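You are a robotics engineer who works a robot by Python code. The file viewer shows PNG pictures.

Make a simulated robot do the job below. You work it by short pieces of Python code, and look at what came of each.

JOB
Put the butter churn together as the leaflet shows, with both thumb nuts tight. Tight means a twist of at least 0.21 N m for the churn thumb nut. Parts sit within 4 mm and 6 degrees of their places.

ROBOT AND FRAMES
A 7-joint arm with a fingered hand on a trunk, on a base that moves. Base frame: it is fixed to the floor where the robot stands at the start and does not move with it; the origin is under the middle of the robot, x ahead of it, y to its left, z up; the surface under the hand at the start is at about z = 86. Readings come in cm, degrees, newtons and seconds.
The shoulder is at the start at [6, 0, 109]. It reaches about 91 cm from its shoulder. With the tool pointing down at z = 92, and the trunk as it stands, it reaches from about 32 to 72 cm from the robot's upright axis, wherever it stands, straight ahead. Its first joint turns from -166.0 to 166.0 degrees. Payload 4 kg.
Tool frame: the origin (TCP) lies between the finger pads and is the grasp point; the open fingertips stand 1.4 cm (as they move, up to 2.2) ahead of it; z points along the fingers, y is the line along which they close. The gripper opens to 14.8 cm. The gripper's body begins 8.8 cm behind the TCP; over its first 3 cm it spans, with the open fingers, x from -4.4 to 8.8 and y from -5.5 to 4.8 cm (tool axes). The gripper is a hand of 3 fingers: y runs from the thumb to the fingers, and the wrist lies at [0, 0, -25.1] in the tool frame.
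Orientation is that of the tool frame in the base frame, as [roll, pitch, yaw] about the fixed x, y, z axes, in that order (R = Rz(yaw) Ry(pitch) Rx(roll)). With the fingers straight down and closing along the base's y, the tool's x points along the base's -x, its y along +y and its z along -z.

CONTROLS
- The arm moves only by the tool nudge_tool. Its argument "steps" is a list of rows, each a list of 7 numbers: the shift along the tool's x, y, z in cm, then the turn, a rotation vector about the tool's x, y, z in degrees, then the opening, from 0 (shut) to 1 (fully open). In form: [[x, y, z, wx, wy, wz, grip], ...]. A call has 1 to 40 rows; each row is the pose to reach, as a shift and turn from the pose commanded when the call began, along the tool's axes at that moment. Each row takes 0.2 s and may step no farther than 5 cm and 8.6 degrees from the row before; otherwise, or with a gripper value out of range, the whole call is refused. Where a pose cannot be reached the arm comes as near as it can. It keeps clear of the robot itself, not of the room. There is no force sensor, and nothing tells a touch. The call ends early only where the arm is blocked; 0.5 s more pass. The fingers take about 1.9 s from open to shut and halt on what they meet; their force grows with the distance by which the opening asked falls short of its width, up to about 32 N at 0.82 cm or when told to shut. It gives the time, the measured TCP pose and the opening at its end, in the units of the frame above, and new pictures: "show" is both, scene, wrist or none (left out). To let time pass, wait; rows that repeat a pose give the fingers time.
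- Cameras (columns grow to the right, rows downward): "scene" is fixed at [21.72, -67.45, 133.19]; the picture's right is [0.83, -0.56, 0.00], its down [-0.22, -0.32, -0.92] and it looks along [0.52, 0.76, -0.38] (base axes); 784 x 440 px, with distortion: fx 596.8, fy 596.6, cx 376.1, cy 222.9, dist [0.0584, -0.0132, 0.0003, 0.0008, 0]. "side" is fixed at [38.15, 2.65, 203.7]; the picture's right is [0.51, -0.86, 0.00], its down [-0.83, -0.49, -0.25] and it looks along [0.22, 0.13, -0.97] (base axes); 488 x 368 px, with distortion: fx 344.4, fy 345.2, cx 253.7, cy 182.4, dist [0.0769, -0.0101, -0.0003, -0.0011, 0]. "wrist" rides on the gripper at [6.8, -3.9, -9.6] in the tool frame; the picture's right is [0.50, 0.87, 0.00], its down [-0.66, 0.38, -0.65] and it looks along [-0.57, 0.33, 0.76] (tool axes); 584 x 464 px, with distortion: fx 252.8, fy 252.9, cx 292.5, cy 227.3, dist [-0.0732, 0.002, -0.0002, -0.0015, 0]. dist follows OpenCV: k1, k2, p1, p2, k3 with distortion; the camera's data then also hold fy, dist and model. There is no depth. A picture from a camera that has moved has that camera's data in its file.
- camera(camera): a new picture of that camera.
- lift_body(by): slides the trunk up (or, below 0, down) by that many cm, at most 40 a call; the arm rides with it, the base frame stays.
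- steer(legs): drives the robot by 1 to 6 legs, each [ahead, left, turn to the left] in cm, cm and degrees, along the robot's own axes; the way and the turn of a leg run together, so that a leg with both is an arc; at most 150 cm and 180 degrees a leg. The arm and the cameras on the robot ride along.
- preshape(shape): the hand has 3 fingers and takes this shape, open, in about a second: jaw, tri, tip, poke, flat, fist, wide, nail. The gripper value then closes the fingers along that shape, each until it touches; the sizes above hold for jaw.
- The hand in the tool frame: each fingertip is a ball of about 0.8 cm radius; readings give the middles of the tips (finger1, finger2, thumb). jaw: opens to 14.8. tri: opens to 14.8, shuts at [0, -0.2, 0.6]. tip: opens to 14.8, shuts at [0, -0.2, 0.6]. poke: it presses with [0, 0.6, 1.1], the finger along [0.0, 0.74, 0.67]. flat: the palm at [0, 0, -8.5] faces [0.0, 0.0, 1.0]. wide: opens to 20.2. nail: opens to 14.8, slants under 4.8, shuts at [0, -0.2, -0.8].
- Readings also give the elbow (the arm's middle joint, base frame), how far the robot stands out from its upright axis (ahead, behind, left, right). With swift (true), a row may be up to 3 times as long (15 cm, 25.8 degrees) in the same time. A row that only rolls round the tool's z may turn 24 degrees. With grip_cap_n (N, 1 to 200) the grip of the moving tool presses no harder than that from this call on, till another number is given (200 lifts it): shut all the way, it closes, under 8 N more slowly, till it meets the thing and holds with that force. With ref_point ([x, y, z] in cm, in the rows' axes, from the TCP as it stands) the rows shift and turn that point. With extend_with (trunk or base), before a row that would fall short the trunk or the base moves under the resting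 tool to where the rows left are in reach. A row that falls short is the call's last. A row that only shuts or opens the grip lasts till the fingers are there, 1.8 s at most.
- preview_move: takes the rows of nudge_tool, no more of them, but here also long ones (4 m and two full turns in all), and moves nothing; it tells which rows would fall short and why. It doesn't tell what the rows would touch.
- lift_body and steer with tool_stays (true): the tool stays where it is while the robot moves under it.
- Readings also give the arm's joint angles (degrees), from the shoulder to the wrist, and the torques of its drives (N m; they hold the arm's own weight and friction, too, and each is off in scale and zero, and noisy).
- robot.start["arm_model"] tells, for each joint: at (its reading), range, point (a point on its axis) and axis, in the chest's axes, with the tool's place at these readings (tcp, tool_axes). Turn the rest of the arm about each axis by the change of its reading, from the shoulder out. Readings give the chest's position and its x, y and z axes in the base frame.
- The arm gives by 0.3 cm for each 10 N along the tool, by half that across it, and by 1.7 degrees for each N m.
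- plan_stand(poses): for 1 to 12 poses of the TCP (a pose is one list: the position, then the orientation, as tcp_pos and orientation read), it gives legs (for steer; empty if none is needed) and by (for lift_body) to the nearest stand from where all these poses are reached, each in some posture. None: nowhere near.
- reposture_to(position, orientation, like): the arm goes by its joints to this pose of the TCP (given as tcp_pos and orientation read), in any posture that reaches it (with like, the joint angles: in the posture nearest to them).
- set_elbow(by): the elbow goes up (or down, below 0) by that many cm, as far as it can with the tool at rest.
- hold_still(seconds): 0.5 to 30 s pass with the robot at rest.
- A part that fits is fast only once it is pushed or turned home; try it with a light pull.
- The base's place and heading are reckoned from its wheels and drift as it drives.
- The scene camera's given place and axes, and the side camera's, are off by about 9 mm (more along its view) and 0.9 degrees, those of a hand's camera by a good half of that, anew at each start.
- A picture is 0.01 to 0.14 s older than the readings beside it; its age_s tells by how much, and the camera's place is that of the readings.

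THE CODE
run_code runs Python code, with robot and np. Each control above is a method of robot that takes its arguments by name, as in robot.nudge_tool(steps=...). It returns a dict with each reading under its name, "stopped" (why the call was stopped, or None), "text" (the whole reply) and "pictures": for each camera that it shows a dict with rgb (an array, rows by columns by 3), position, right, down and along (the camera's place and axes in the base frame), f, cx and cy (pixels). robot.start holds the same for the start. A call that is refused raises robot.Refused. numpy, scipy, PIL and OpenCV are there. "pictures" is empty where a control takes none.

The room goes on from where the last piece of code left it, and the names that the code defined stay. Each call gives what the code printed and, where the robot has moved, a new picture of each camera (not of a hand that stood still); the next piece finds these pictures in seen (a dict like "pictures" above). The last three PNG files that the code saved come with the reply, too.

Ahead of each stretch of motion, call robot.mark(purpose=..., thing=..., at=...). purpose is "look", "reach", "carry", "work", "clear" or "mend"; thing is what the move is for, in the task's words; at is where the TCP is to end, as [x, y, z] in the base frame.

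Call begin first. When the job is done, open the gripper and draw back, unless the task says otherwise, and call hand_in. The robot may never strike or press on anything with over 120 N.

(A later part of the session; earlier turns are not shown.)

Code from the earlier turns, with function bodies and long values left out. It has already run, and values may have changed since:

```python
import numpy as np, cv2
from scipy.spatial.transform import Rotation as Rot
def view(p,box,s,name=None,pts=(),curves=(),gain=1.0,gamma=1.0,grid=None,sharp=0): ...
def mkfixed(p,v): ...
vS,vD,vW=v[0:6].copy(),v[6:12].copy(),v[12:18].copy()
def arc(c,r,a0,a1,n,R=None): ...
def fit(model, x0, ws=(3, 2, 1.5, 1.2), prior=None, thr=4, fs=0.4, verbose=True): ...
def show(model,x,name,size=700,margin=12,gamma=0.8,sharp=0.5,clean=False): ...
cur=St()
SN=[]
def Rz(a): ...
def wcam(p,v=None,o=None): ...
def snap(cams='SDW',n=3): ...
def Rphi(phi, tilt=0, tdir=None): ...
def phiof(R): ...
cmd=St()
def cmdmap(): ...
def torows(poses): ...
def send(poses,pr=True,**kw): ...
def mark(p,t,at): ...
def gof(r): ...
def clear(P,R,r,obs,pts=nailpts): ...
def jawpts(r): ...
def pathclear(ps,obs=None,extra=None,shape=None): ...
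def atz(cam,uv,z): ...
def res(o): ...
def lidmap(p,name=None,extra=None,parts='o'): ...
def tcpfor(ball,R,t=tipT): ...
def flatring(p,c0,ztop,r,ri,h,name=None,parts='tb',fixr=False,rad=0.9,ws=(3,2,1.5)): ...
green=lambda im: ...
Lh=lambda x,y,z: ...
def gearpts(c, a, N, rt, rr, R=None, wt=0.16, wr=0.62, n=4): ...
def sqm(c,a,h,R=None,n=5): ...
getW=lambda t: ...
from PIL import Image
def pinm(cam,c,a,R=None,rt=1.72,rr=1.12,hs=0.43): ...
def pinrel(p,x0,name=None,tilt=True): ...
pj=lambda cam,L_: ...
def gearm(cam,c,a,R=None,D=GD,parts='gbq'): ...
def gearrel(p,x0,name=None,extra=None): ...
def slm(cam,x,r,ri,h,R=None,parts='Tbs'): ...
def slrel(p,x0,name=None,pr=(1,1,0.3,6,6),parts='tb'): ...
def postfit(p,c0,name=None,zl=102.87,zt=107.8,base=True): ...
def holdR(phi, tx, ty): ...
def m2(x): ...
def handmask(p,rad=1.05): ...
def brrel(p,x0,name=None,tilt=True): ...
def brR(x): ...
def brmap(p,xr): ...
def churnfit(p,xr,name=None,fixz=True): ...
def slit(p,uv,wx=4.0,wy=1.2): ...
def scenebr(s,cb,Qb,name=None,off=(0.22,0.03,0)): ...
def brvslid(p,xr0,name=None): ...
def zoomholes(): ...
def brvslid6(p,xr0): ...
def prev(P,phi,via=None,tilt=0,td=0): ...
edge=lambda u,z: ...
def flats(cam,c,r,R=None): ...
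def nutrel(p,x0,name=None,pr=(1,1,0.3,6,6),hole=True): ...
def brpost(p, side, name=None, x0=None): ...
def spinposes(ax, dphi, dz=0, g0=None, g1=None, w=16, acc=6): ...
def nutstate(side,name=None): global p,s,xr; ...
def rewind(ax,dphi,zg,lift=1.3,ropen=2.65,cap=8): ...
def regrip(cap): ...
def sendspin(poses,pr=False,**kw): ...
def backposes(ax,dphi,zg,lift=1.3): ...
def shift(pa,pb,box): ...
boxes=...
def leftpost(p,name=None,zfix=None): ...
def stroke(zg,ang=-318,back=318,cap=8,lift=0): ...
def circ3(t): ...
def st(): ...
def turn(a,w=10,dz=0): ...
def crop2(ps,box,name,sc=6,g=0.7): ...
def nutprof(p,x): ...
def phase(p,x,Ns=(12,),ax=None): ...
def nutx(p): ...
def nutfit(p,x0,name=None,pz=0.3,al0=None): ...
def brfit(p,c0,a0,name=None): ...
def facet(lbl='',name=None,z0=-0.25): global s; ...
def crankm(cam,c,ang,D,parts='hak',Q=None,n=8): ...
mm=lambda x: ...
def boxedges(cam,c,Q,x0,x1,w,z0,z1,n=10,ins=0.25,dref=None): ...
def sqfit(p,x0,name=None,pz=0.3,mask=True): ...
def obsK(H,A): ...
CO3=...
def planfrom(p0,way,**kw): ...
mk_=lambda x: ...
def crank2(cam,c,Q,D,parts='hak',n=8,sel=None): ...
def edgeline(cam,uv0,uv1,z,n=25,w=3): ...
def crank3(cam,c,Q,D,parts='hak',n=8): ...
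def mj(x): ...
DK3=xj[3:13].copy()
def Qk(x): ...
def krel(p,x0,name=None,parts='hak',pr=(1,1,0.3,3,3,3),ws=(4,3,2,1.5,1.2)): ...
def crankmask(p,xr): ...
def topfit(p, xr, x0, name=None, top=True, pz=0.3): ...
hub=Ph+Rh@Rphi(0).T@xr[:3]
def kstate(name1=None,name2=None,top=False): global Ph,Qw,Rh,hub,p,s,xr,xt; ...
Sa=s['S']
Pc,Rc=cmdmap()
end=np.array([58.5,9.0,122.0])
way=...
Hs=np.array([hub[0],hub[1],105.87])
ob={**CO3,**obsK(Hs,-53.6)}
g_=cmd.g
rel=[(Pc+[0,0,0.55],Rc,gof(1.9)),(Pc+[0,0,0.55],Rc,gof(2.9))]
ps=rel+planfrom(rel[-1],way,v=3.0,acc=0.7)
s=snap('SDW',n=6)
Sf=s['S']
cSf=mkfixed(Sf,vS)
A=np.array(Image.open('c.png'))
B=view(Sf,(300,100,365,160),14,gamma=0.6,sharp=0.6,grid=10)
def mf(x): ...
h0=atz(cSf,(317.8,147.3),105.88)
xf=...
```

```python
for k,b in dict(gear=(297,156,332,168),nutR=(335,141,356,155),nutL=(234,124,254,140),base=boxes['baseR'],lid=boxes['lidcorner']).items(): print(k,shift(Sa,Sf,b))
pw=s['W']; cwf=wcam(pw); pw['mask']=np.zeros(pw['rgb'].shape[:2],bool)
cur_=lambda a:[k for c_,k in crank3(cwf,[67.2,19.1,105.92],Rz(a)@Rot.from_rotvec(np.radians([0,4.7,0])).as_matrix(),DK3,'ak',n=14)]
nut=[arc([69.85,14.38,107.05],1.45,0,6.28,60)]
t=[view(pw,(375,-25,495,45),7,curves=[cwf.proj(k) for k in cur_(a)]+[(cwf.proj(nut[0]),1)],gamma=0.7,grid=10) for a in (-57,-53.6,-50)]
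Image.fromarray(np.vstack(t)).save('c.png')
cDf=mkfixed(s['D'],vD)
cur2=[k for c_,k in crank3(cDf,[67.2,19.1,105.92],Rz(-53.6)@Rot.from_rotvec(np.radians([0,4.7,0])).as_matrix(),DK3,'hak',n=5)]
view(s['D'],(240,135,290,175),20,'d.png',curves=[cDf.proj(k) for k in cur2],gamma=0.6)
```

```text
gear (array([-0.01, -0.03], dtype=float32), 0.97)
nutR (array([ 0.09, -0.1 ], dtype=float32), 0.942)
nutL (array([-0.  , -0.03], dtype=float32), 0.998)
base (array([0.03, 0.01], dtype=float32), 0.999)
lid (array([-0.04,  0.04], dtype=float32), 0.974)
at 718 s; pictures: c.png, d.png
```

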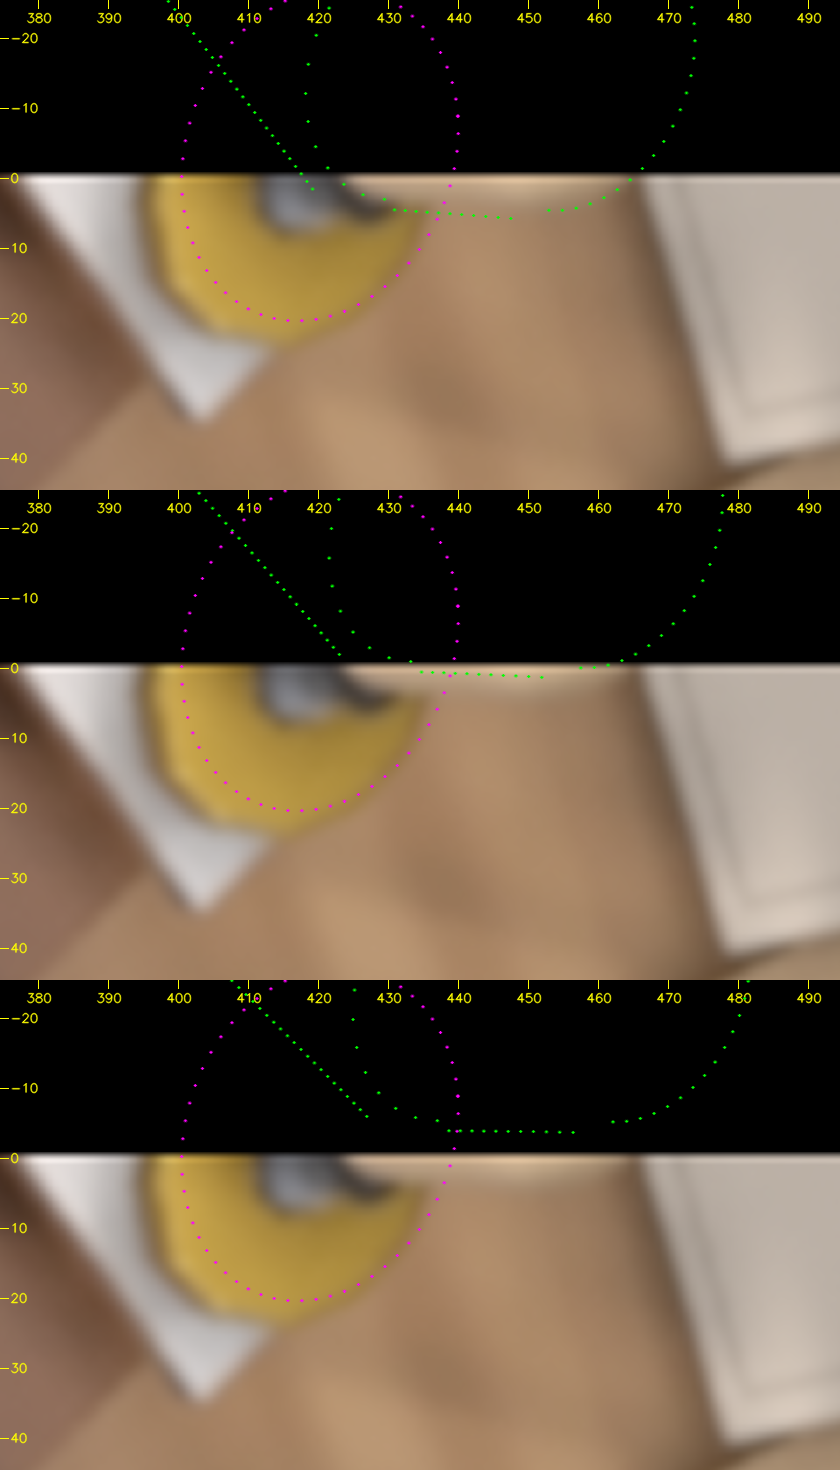

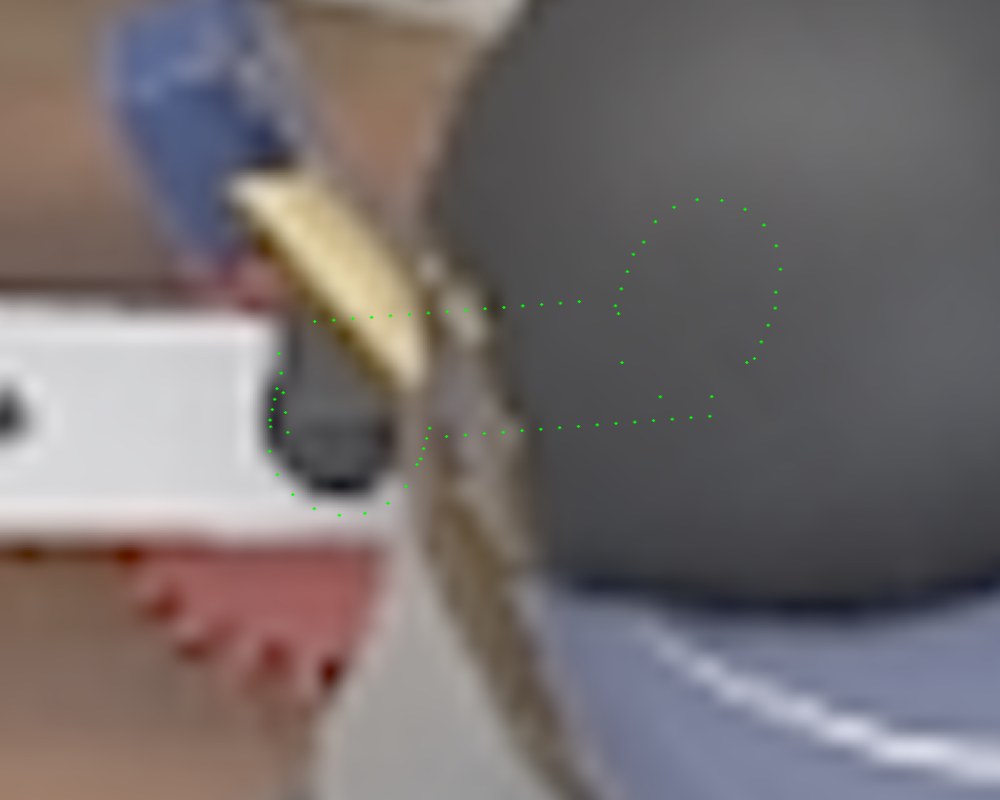

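```python
S0=[o['S'] for o in SN if 'S' in o][0]; D0_=[o['D'] for o in SN if 'D' in o][0]
for k,b in dict(leaf=boxes['leaf'],tray=(5,125,120,190),shelf=(25,225,110,280),boardR=(690,262,735,300),base=boxes['baseR']).items(): print(k,shift(S0,Sf,b))
f=lambda p_:np.clip(p_['f32'],0,255).astype(np.uint8)
Image.fromarray(np.vstack([f(S0),f(Sf)])).resize((1176,1320),Image.BICUBIC).save('c.png')
Image.fromarray(np.hstack([f(D0_),f(s['D'])])).resize((1952,736),Image.BICUBIC).save('d.png')
```

```text
leaf (array([0., 0.], dtype=float32), 1.0)
tray (array([-0.05, -0.01], dtype=float32), 0.916)
shelf (array([-0.04,  0.09], dtype=float32), 0.99)
boardR (array([0.03, 0.02], dtype=float32), 0.997)
base (array([0.91, 0.77], dtype=float32), 0.979)
at 718 s; pictures: c.png, d.png
```

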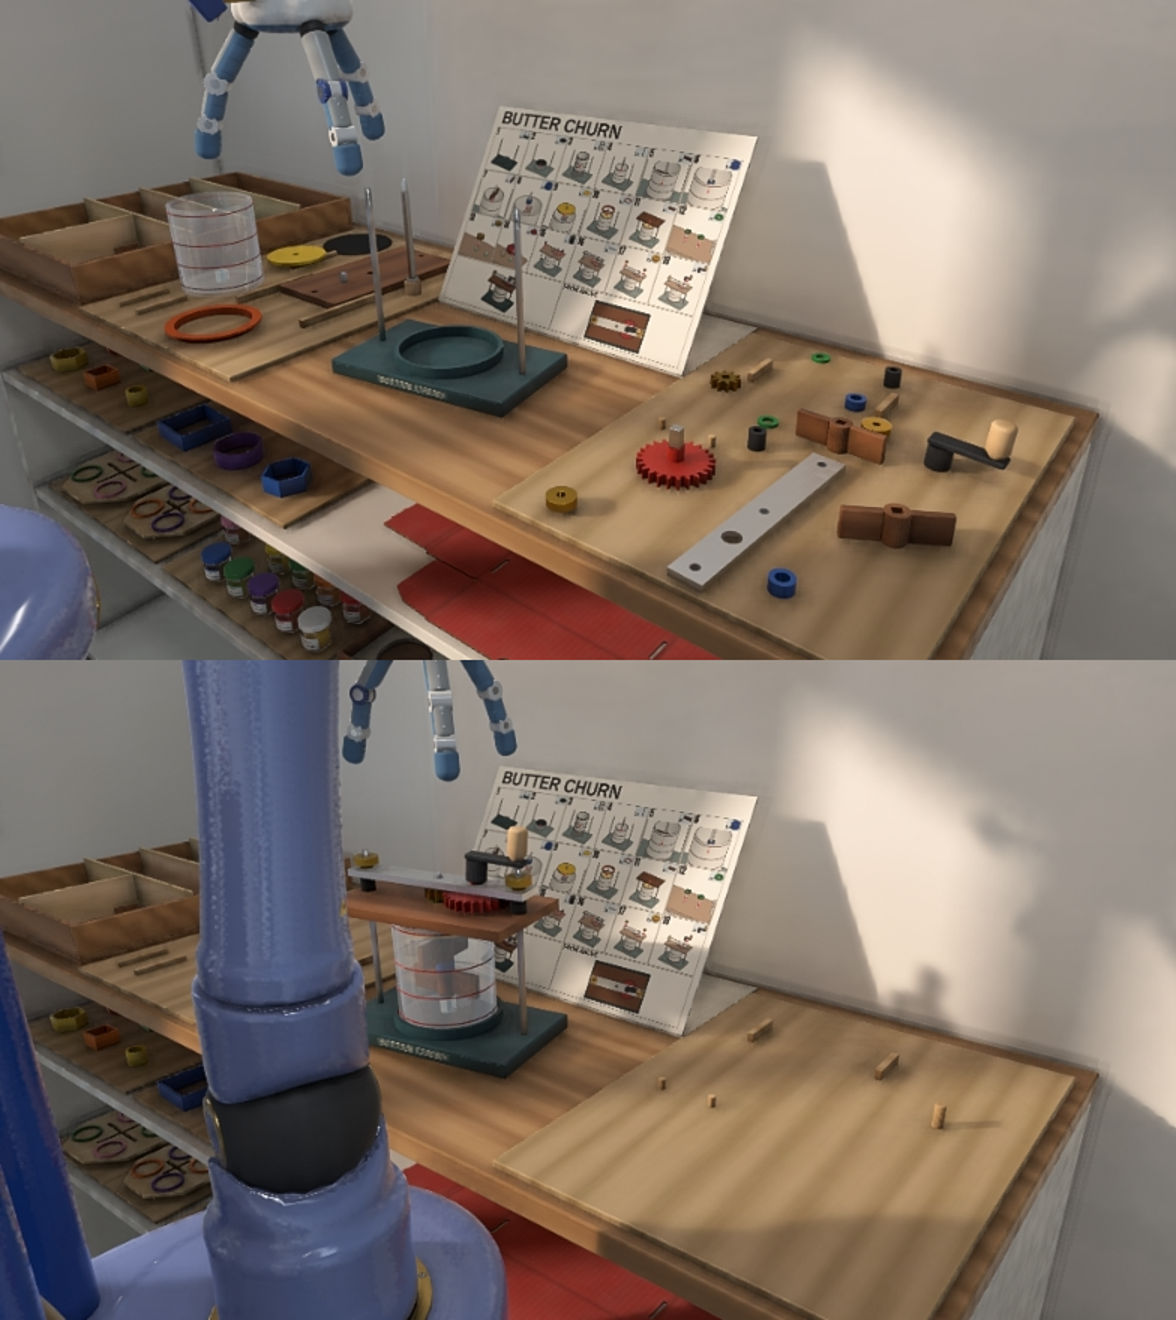

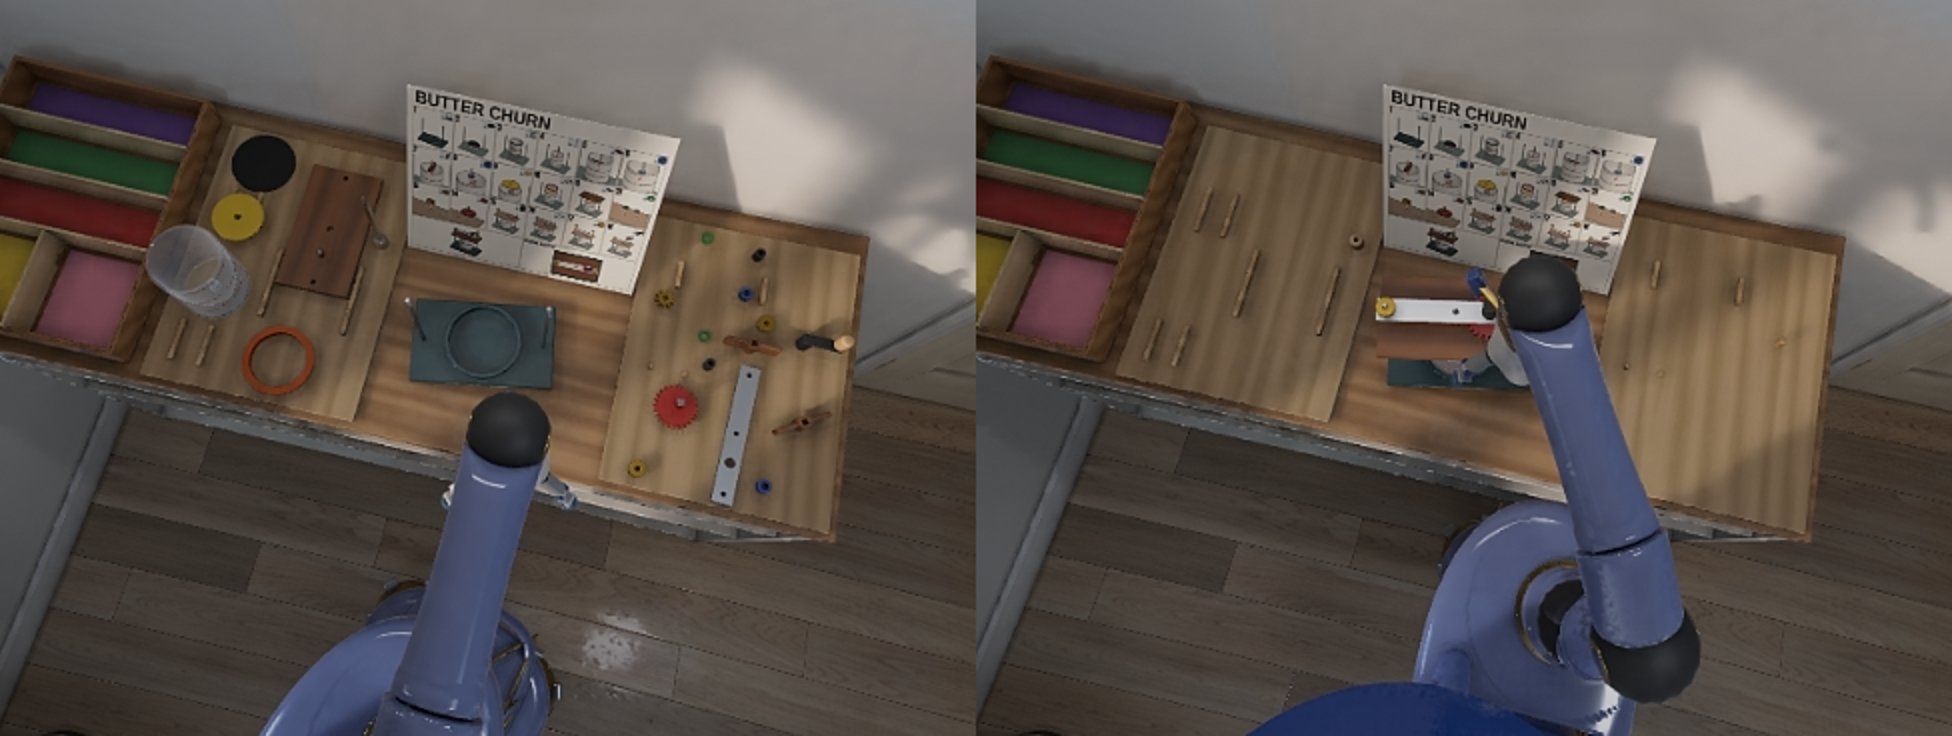

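Request:
hand_in()

```text
Handed in.
```

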